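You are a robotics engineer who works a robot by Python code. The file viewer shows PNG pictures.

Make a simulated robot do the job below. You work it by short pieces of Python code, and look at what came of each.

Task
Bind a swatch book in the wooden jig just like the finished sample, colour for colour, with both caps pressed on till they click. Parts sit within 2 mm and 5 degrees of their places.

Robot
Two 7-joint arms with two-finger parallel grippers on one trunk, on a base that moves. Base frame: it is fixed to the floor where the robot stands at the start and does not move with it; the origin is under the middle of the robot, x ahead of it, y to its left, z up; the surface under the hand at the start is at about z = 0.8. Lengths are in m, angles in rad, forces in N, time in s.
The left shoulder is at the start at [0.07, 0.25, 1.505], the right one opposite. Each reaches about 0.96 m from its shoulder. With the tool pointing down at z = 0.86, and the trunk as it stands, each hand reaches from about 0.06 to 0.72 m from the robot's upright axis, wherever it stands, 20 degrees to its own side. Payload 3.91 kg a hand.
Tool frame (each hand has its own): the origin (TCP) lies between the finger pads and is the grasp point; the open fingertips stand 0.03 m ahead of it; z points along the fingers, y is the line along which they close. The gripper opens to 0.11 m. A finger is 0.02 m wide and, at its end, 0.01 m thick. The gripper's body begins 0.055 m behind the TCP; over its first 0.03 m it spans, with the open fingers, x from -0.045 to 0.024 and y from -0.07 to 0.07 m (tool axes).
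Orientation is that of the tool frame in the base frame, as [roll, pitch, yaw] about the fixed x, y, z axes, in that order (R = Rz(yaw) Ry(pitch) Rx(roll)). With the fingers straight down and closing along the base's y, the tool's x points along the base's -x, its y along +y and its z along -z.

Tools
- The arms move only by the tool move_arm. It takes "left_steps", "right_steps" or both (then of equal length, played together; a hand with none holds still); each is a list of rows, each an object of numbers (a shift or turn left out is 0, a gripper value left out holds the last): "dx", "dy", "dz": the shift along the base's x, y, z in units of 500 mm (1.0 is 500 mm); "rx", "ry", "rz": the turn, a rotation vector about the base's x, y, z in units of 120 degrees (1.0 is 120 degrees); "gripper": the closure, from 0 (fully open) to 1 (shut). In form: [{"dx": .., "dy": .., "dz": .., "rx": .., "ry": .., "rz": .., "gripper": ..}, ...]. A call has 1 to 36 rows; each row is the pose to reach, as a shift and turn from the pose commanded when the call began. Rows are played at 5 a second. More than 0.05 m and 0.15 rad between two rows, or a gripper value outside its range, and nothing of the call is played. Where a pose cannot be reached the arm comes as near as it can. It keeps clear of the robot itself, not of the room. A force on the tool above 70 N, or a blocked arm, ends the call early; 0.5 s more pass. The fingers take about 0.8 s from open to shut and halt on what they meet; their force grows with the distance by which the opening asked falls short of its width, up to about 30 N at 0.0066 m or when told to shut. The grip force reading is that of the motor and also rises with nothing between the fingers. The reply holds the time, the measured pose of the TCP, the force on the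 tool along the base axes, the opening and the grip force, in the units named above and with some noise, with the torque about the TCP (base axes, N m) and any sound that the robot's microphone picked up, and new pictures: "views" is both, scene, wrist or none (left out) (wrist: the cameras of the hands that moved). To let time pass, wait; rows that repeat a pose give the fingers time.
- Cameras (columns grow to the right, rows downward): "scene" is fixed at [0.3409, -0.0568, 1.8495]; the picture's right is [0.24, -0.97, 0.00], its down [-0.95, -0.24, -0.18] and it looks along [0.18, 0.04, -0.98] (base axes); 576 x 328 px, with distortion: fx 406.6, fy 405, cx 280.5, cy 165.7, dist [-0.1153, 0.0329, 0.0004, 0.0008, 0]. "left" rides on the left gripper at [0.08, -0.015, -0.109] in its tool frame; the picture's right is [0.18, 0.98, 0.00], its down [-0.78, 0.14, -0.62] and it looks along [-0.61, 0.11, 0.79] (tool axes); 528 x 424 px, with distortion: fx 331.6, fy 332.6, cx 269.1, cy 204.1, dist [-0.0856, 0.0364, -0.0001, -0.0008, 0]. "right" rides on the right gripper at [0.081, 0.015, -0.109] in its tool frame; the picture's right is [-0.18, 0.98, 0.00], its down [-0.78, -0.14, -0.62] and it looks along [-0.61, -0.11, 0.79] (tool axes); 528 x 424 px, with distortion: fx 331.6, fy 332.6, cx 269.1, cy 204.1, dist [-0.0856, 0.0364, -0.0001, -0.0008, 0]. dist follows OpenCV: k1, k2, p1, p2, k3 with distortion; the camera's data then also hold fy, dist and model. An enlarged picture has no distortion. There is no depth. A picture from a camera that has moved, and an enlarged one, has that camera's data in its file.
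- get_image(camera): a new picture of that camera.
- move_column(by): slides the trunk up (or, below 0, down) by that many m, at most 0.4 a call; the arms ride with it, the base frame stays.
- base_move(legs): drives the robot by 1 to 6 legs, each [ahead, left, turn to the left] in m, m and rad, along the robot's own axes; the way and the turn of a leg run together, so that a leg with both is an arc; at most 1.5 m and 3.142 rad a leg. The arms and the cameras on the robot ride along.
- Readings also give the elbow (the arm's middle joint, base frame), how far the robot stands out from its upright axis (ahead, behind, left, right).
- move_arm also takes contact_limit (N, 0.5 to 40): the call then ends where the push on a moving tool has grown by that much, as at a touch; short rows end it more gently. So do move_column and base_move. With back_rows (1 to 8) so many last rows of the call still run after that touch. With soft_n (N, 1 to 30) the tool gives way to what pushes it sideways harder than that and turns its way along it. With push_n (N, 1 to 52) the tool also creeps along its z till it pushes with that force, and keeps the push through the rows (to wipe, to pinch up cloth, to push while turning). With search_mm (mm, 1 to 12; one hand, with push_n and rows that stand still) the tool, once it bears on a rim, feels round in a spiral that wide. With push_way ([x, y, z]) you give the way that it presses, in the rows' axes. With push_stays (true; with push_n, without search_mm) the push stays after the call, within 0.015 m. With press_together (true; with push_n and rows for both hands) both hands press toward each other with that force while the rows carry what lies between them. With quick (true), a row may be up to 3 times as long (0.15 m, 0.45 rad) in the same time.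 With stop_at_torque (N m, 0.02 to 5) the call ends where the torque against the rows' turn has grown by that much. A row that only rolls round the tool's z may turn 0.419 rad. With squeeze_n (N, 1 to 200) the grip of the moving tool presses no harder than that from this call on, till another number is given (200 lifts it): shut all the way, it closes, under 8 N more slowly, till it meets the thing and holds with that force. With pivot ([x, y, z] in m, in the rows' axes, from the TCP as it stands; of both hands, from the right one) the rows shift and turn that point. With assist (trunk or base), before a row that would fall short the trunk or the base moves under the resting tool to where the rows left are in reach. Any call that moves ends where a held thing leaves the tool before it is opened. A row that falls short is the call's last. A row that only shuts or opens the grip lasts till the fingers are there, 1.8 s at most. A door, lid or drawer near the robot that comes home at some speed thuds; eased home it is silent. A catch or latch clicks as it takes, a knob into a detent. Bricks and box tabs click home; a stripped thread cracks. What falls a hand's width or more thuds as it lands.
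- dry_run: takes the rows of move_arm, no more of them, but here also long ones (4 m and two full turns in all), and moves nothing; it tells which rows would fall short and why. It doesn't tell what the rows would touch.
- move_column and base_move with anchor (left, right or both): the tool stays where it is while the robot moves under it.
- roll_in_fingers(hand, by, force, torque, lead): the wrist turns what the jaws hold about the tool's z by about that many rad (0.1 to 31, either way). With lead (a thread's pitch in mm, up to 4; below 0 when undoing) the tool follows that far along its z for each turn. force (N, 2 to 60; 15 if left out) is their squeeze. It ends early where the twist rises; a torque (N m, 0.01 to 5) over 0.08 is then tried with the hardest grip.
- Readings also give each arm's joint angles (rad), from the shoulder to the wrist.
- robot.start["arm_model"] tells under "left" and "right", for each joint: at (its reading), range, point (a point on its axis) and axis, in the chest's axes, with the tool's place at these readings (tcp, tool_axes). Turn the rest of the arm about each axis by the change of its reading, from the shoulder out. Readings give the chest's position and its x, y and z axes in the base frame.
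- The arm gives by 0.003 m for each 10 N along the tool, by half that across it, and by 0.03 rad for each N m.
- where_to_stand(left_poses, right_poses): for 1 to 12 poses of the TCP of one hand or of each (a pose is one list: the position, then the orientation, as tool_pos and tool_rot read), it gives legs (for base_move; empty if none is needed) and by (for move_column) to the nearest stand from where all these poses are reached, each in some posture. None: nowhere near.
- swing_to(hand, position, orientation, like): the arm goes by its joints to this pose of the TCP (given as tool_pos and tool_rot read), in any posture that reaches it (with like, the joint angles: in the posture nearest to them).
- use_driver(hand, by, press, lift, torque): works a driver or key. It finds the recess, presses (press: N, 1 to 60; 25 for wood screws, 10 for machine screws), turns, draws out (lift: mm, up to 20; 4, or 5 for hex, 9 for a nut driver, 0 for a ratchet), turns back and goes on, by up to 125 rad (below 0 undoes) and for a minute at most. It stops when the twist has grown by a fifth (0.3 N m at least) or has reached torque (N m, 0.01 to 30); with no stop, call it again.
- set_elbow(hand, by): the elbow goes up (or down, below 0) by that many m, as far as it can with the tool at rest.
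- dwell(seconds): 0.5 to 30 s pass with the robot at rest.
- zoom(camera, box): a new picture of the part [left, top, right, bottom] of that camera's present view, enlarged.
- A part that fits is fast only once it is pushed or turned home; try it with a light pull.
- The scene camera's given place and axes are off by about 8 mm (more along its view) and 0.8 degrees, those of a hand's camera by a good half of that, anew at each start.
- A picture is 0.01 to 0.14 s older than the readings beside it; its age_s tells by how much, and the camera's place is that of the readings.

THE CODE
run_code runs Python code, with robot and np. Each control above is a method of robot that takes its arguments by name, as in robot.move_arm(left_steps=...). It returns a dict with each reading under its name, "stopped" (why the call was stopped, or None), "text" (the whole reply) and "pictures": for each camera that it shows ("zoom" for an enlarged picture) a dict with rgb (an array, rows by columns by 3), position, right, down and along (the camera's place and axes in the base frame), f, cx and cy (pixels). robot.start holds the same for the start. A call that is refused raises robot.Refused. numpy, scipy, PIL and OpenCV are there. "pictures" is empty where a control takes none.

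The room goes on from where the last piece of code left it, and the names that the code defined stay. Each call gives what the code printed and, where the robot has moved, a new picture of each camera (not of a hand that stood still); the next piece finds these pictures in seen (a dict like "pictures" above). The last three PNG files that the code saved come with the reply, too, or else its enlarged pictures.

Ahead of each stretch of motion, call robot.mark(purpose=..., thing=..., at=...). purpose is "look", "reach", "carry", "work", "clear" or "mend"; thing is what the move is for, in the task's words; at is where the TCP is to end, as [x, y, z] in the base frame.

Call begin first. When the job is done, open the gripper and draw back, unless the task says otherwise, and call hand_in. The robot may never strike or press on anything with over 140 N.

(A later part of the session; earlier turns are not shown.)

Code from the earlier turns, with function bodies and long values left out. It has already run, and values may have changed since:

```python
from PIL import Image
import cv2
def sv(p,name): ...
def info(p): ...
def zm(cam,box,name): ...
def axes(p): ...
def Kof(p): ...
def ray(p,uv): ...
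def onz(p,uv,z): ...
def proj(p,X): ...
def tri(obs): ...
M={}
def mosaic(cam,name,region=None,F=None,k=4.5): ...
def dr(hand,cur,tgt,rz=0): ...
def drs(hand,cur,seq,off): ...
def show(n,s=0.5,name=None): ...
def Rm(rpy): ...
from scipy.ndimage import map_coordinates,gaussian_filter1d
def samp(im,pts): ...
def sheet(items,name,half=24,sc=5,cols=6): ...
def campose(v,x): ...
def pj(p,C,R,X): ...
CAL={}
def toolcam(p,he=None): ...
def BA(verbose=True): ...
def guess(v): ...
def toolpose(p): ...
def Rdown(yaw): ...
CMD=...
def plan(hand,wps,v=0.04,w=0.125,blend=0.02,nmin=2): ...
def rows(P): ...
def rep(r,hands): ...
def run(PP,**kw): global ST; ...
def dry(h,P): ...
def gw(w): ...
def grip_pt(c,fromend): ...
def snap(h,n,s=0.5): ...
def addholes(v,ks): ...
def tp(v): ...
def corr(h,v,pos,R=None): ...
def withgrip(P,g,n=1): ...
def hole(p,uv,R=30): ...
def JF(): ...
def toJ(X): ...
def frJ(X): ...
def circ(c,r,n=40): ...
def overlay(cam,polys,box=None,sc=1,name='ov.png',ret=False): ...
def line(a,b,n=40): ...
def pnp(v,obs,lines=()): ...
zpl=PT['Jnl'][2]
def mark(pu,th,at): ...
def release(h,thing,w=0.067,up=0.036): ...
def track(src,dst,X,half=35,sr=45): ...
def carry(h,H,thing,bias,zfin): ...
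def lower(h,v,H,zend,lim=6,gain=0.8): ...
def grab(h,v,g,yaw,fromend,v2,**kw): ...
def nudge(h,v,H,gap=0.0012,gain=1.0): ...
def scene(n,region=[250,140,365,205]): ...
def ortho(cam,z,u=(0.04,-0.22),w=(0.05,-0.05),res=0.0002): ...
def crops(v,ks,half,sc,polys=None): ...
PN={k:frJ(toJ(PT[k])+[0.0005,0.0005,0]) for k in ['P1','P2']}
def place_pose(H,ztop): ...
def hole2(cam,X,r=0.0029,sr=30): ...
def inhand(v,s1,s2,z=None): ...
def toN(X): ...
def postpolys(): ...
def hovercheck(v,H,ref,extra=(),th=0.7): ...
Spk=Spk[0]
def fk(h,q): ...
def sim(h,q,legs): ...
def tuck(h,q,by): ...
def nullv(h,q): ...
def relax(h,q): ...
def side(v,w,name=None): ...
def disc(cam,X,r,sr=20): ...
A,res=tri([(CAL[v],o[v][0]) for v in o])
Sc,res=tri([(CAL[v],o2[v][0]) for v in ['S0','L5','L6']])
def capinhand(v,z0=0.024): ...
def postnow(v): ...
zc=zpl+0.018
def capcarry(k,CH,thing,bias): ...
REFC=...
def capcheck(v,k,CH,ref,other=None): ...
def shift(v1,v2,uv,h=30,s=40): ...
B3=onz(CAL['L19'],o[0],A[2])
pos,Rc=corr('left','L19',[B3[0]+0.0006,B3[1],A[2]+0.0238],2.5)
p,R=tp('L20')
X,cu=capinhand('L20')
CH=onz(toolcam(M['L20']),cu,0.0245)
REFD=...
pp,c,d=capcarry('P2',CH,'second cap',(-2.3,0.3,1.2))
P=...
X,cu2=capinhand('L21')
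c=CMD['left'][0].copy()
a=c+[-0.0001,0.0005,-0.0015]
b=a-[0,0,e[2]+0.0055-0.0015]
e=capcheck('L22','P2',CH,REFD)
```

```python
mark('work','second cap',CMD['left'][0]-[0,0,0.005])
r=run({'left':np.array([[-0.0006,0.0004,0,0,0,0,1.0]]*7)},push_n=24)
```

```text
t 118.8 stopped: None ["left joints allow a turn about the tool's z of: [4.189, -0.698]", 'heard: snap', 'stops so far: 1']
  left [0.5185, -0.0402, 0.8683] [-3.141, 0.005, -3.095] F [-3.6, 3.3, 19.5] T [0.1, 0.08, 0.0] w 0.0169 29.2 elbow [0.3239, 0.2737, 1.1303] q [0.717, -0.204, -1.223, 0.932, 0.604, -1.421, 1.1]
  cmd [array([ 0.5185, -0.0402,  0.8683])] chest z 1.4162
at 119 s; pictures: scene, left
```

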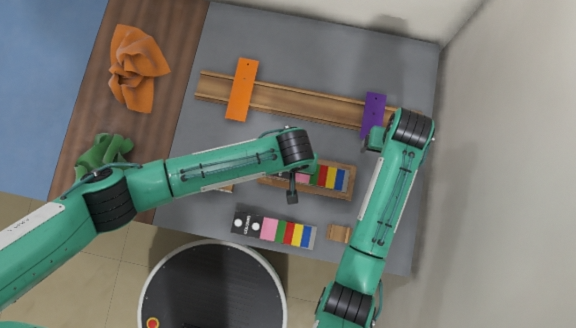

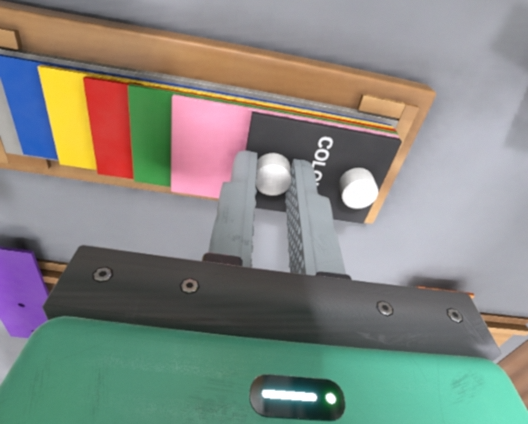

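```python
snap('left','L23',0);CAL['L23']=guess('L23')
r=run({'left':np.array([[0,0,0.0108*s,0,0,0,1.0] for s in (0.3,0.6,0.85,1)])})
snap('left','L24',0)
a=[M[v]['rgb'][380:1100,1000:2100] for v in ['L23','L24']]
Image.fromarray(cv2.resize(np.hstack(a),None,fx=0.6,fy=0.6,interpolation=cv2.INTER_AREA)).save('o.png')
for n,X in [('text',REFD[0][1]),('pink corner',REFD[3][1]),('cap1',PN['P1']+[0.009,0,0.005]),('jig guide',REFD[5][1]),('jig corner',frJ([0.0338,-0.0462,-0.005]))]:print(n,shift('L23','L24',proj(CAL['L23'],X)))
```

```text
t 120.0 stopped: None ["left joints allow a turn about the tool's z of: [4.363, -0.873]", 'stops so far: 1']
  left [0.5181, -0.0377, 0.8705] [-3.141, 0.005, -3.095] F [0.6, -2.1, -1.3] T [-0.04, -0.01, 0.0] w 0.0166 30.0 elbow [0.3231, 0.2771, 1.1296] q [0.714, -0.195, -1.223, 0.958, 0.6, -1.433, 1.11]
  cmd [array([ 0.5185, -0.0402,  0.8791])] chest z 1.4166
text (0, 0, 1.0)
pink corner (0, -1, 1.0)
cap1 (1, 3, 1.0)
jig guide (-5, -6, 1.0)
jig corner (-8, -6, 0.99)
at 120 s; pictures: scene, o.png
```

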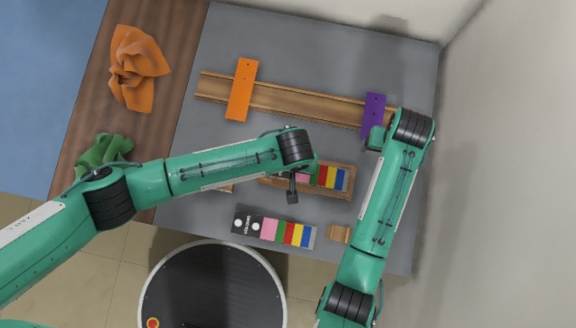

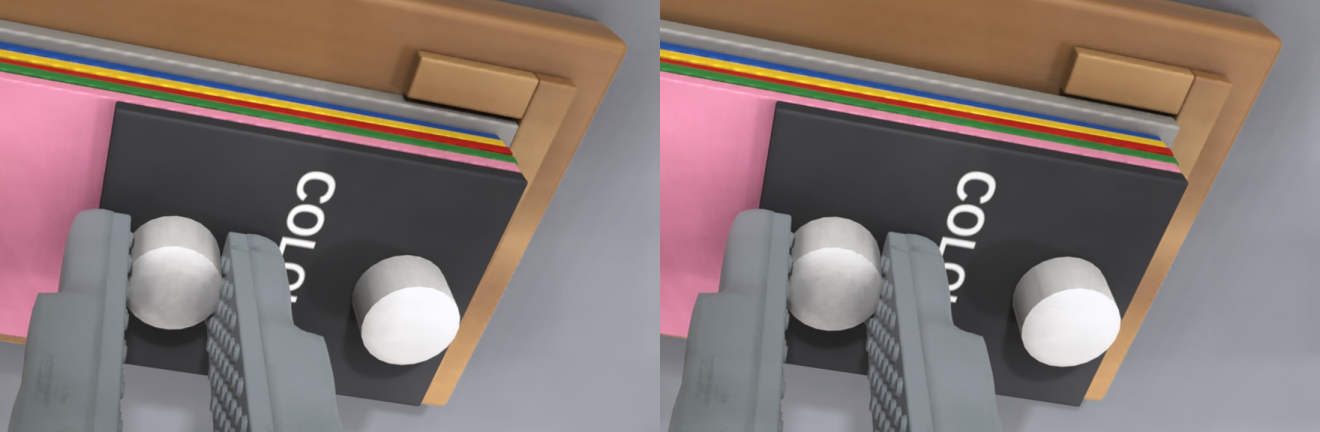

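```python
CMD['left'][0]=np.array([0.5188,-0.0378,0.8695]);CMD['left'][1]=Rdown(2.5)
c=CMD['left'][0];G0=gw(0.032);d=np.array([-0.015,0.17,0.10]);mark('clear','second cap',c+d)
P=np.array([[0,-0.0005,-0.0023,0,0,0,1.0],[0,-0.0005,-0.0023,0,0,0,G0],[0,-0.0005,0.001,0,0,0,G0],[0,-0.0005,0.014,0,0,0,G0],[0,0.004,0.04,0,0,0,G0],[-0.003,0.032,0.066,0,0,0,0.55],[-0.007,0.07,0.082,0,0,0,0.35],[-0.010,0.112,0.092,0,0,0,0.15],[-0.013,0.15,0.098,0,0,0,0],[*d,0,0,0,0]])
dry('left',P);run({'left':P})
scene('S8',[150,40,440,265]);snap('left','L25',0);CAL['L25']=guess('L25')
S8=CAL['S8']
for k in PN:
    o=disc(S8,np.r_[PN[k][:2],zc+0.011],0.009,sr=8);print(k,'cap in jig frame mm',(toJ(onz(S8,o[0],zc+0.011))*1000).round(2),o[1])
# edges of every layer, each at its own height
for name,z,us in [('back',0,(-0.188,-0.195)),('blue',0.003,(-0.168,-0.18)),('yellow',0.006,(-0.146,-0.158)),('red',0.009,(-0.124,-0.136)),('green',0.012,(-0.102,-0.114)),('pink',0.015,(-0.075,-0.092)),('cover',0.018,(-0.03,-0.056))]:
    im=ortho(S8,z,u=us,w=(0.035,-0.035),res=0.0001).astype(float).mean(1);gr=np.linalg.norm(np.gradient(gaussian_filter1d(im,2,axis=0),axis=0),axis=1);w=0.035-0.0001*np.arange(len(gr))
    hw=0.030 if name=='back' else 0.027
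    a=w[np.argmax(gr*(np.abs(w-hw-0.001)<0.0018))];b=w[np.argmax(gr*(np.abs(w+hw-0.001)<0.0018))];print(name,'edges',round(a*1000,1),round(b*1000,1),'tail centre off jig axis mm',round((a+b)*500,1))
show('S8',0.6)
Image.fromarray(np.vstack([ortho(S8,0.009,res=0.00025),ortho(S8,-0.004,u=(0.097,-0.163),w=(-0.11,-0.21),res=0.00025)[:,:1040]])[:,:1040]).save('o2.png')
```

```text
10 rows; every row is in reach
t 122.6 stopped: None ["left joints allow a turn about the tool's z of: [4.538, -2.443]", 'stops so far: 1']
  left [0.5016, 0.1323, 0.9718] [3.141, 0.003, -3.095] F [0.2, -0.3, 0.4] T [0.03, -0.02, 0.03] w 0.11 0.1 elbow [0.319, 0.4563, 1.1189] q [0.677, 0.253, -1.1, 1.642, 0.709, -1.733, 1.143]
  cmd [array([0.5038, 0.1322, 0.9695])] chest z 1.4162
P1 cap in jig frame mm [ 0.27  0.2  28.93] 0.00938
P2 cap in jig frame mm [-44.75   0.1   28.93] 0.0094
back edges 29.9 -29.8 tail centre off jig axis mm 0.1
blue edges 27.3 -27.4 tail centre off jig axis mm -0.0
yellow edges 28.1 -27.1 tail centre off jig axis mm 0.5
red edges 28.7 -27.7 tail centre off jig axis mm 0.5
green edges 28.0 -27.6 tail centre off jig axis mm 0.2
pink edges 28.4 -26.9 tail centre off jig axis mm 0.8
cover edges 28.5 -26.9 tail centre off jig axis mm 0.8
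at 123 s; pictures: scene, left, S8s.png, o2.png
```

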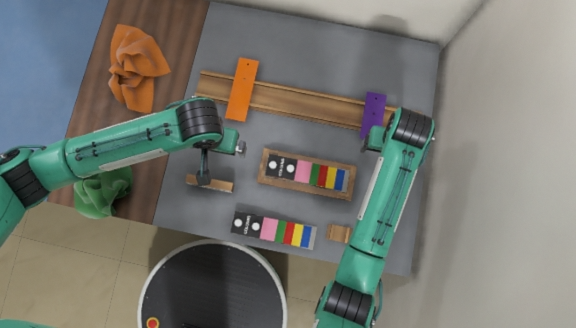

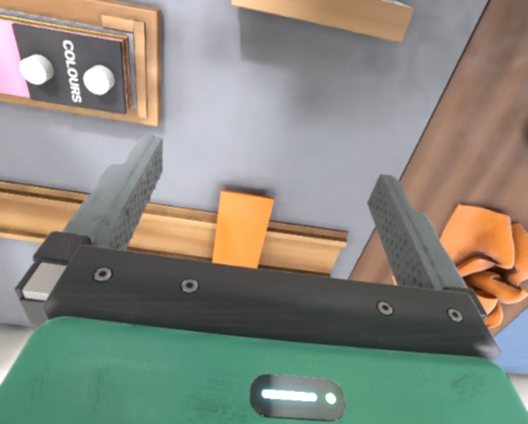

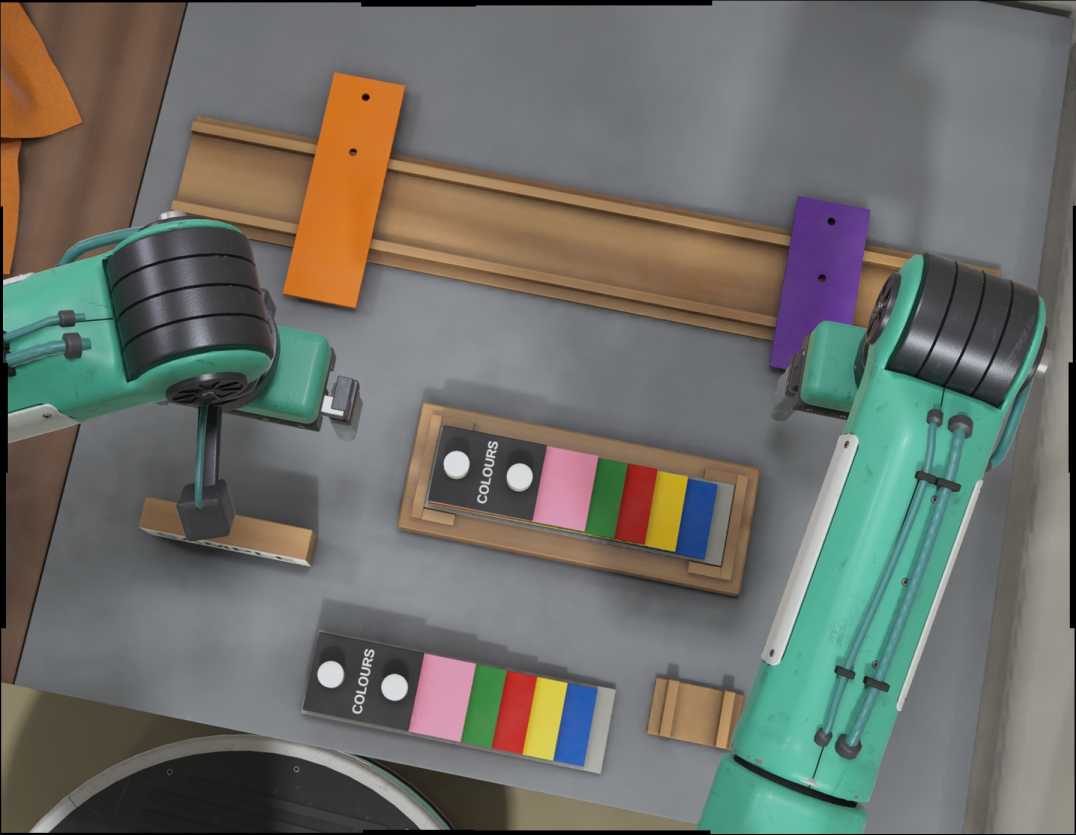

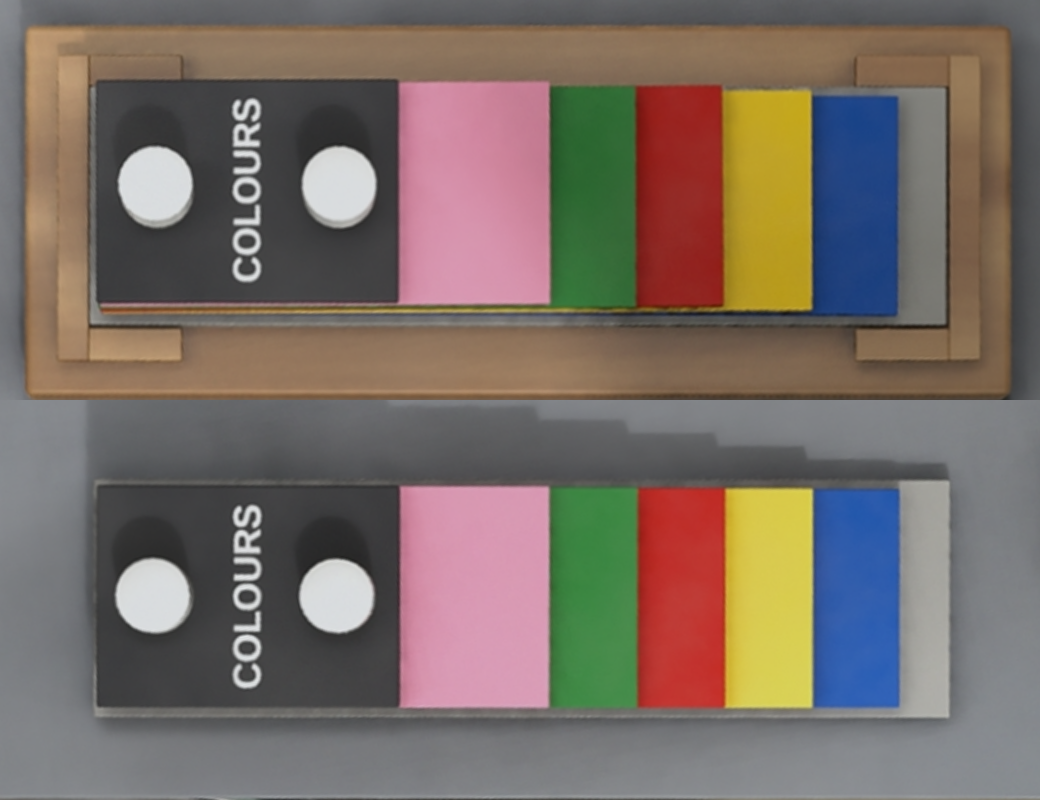

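```python
ob=[(X,track(s,'L25',X,half=22)) for s,X in REFD[:3]+REFD[5:7]+REFD[9:]];print([round(t[2],2) for _,t in ob]);pnp('L25',[(X,t[0]) for X,t in ob if t[2]>0.7])
for k in PN:
    X=np.r_[PN[k][:2],zc+0.011];Y,res=tri([(c,disc(c,X,0.009,sr=12)[0]) for c in (S8,CAL['L25'])]);print(k,'cap top over back board, mm',round((Y[2]-zpl)*1000,1),res)
print('sample',round((Sc[2]-(Spk[2]-0.015))*1000,1))
zm('left',[0,0,175,140],'a')
```

```text
[0.91, 0.9, 0.82, 0.83, 0.89, 0.56, 0.51]
pnp res [ 2.8  2.8  3.4  3.5  0.1 -1.3 -4.9 -3.5 -1.1 -1.7] shift [-0.5  2.4 -2.   0.6  0.7 -0.6] sd [0.25 0.3  0.49]
L25 tool [0.5021 0.1336 0.9697] rpy deg [-0.06 -0.07  2.62]
P1 cap top over back board, mm 29.9 [0.0002 0.0002]
P2 cap top over back board, mm 29.9 [0.0002 0.0002]
sample 30.1
at 123 s; pictures: a.png
```

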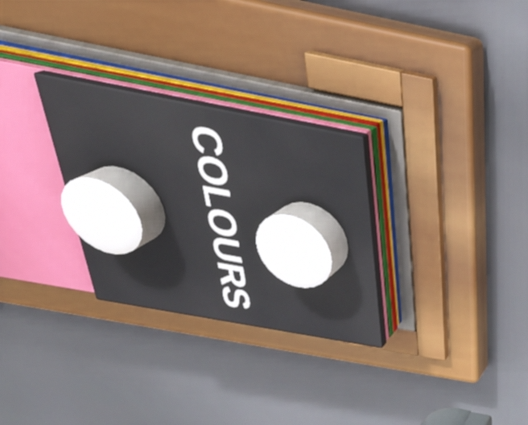

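Request:
hand_in()

```text
Handed in.
```

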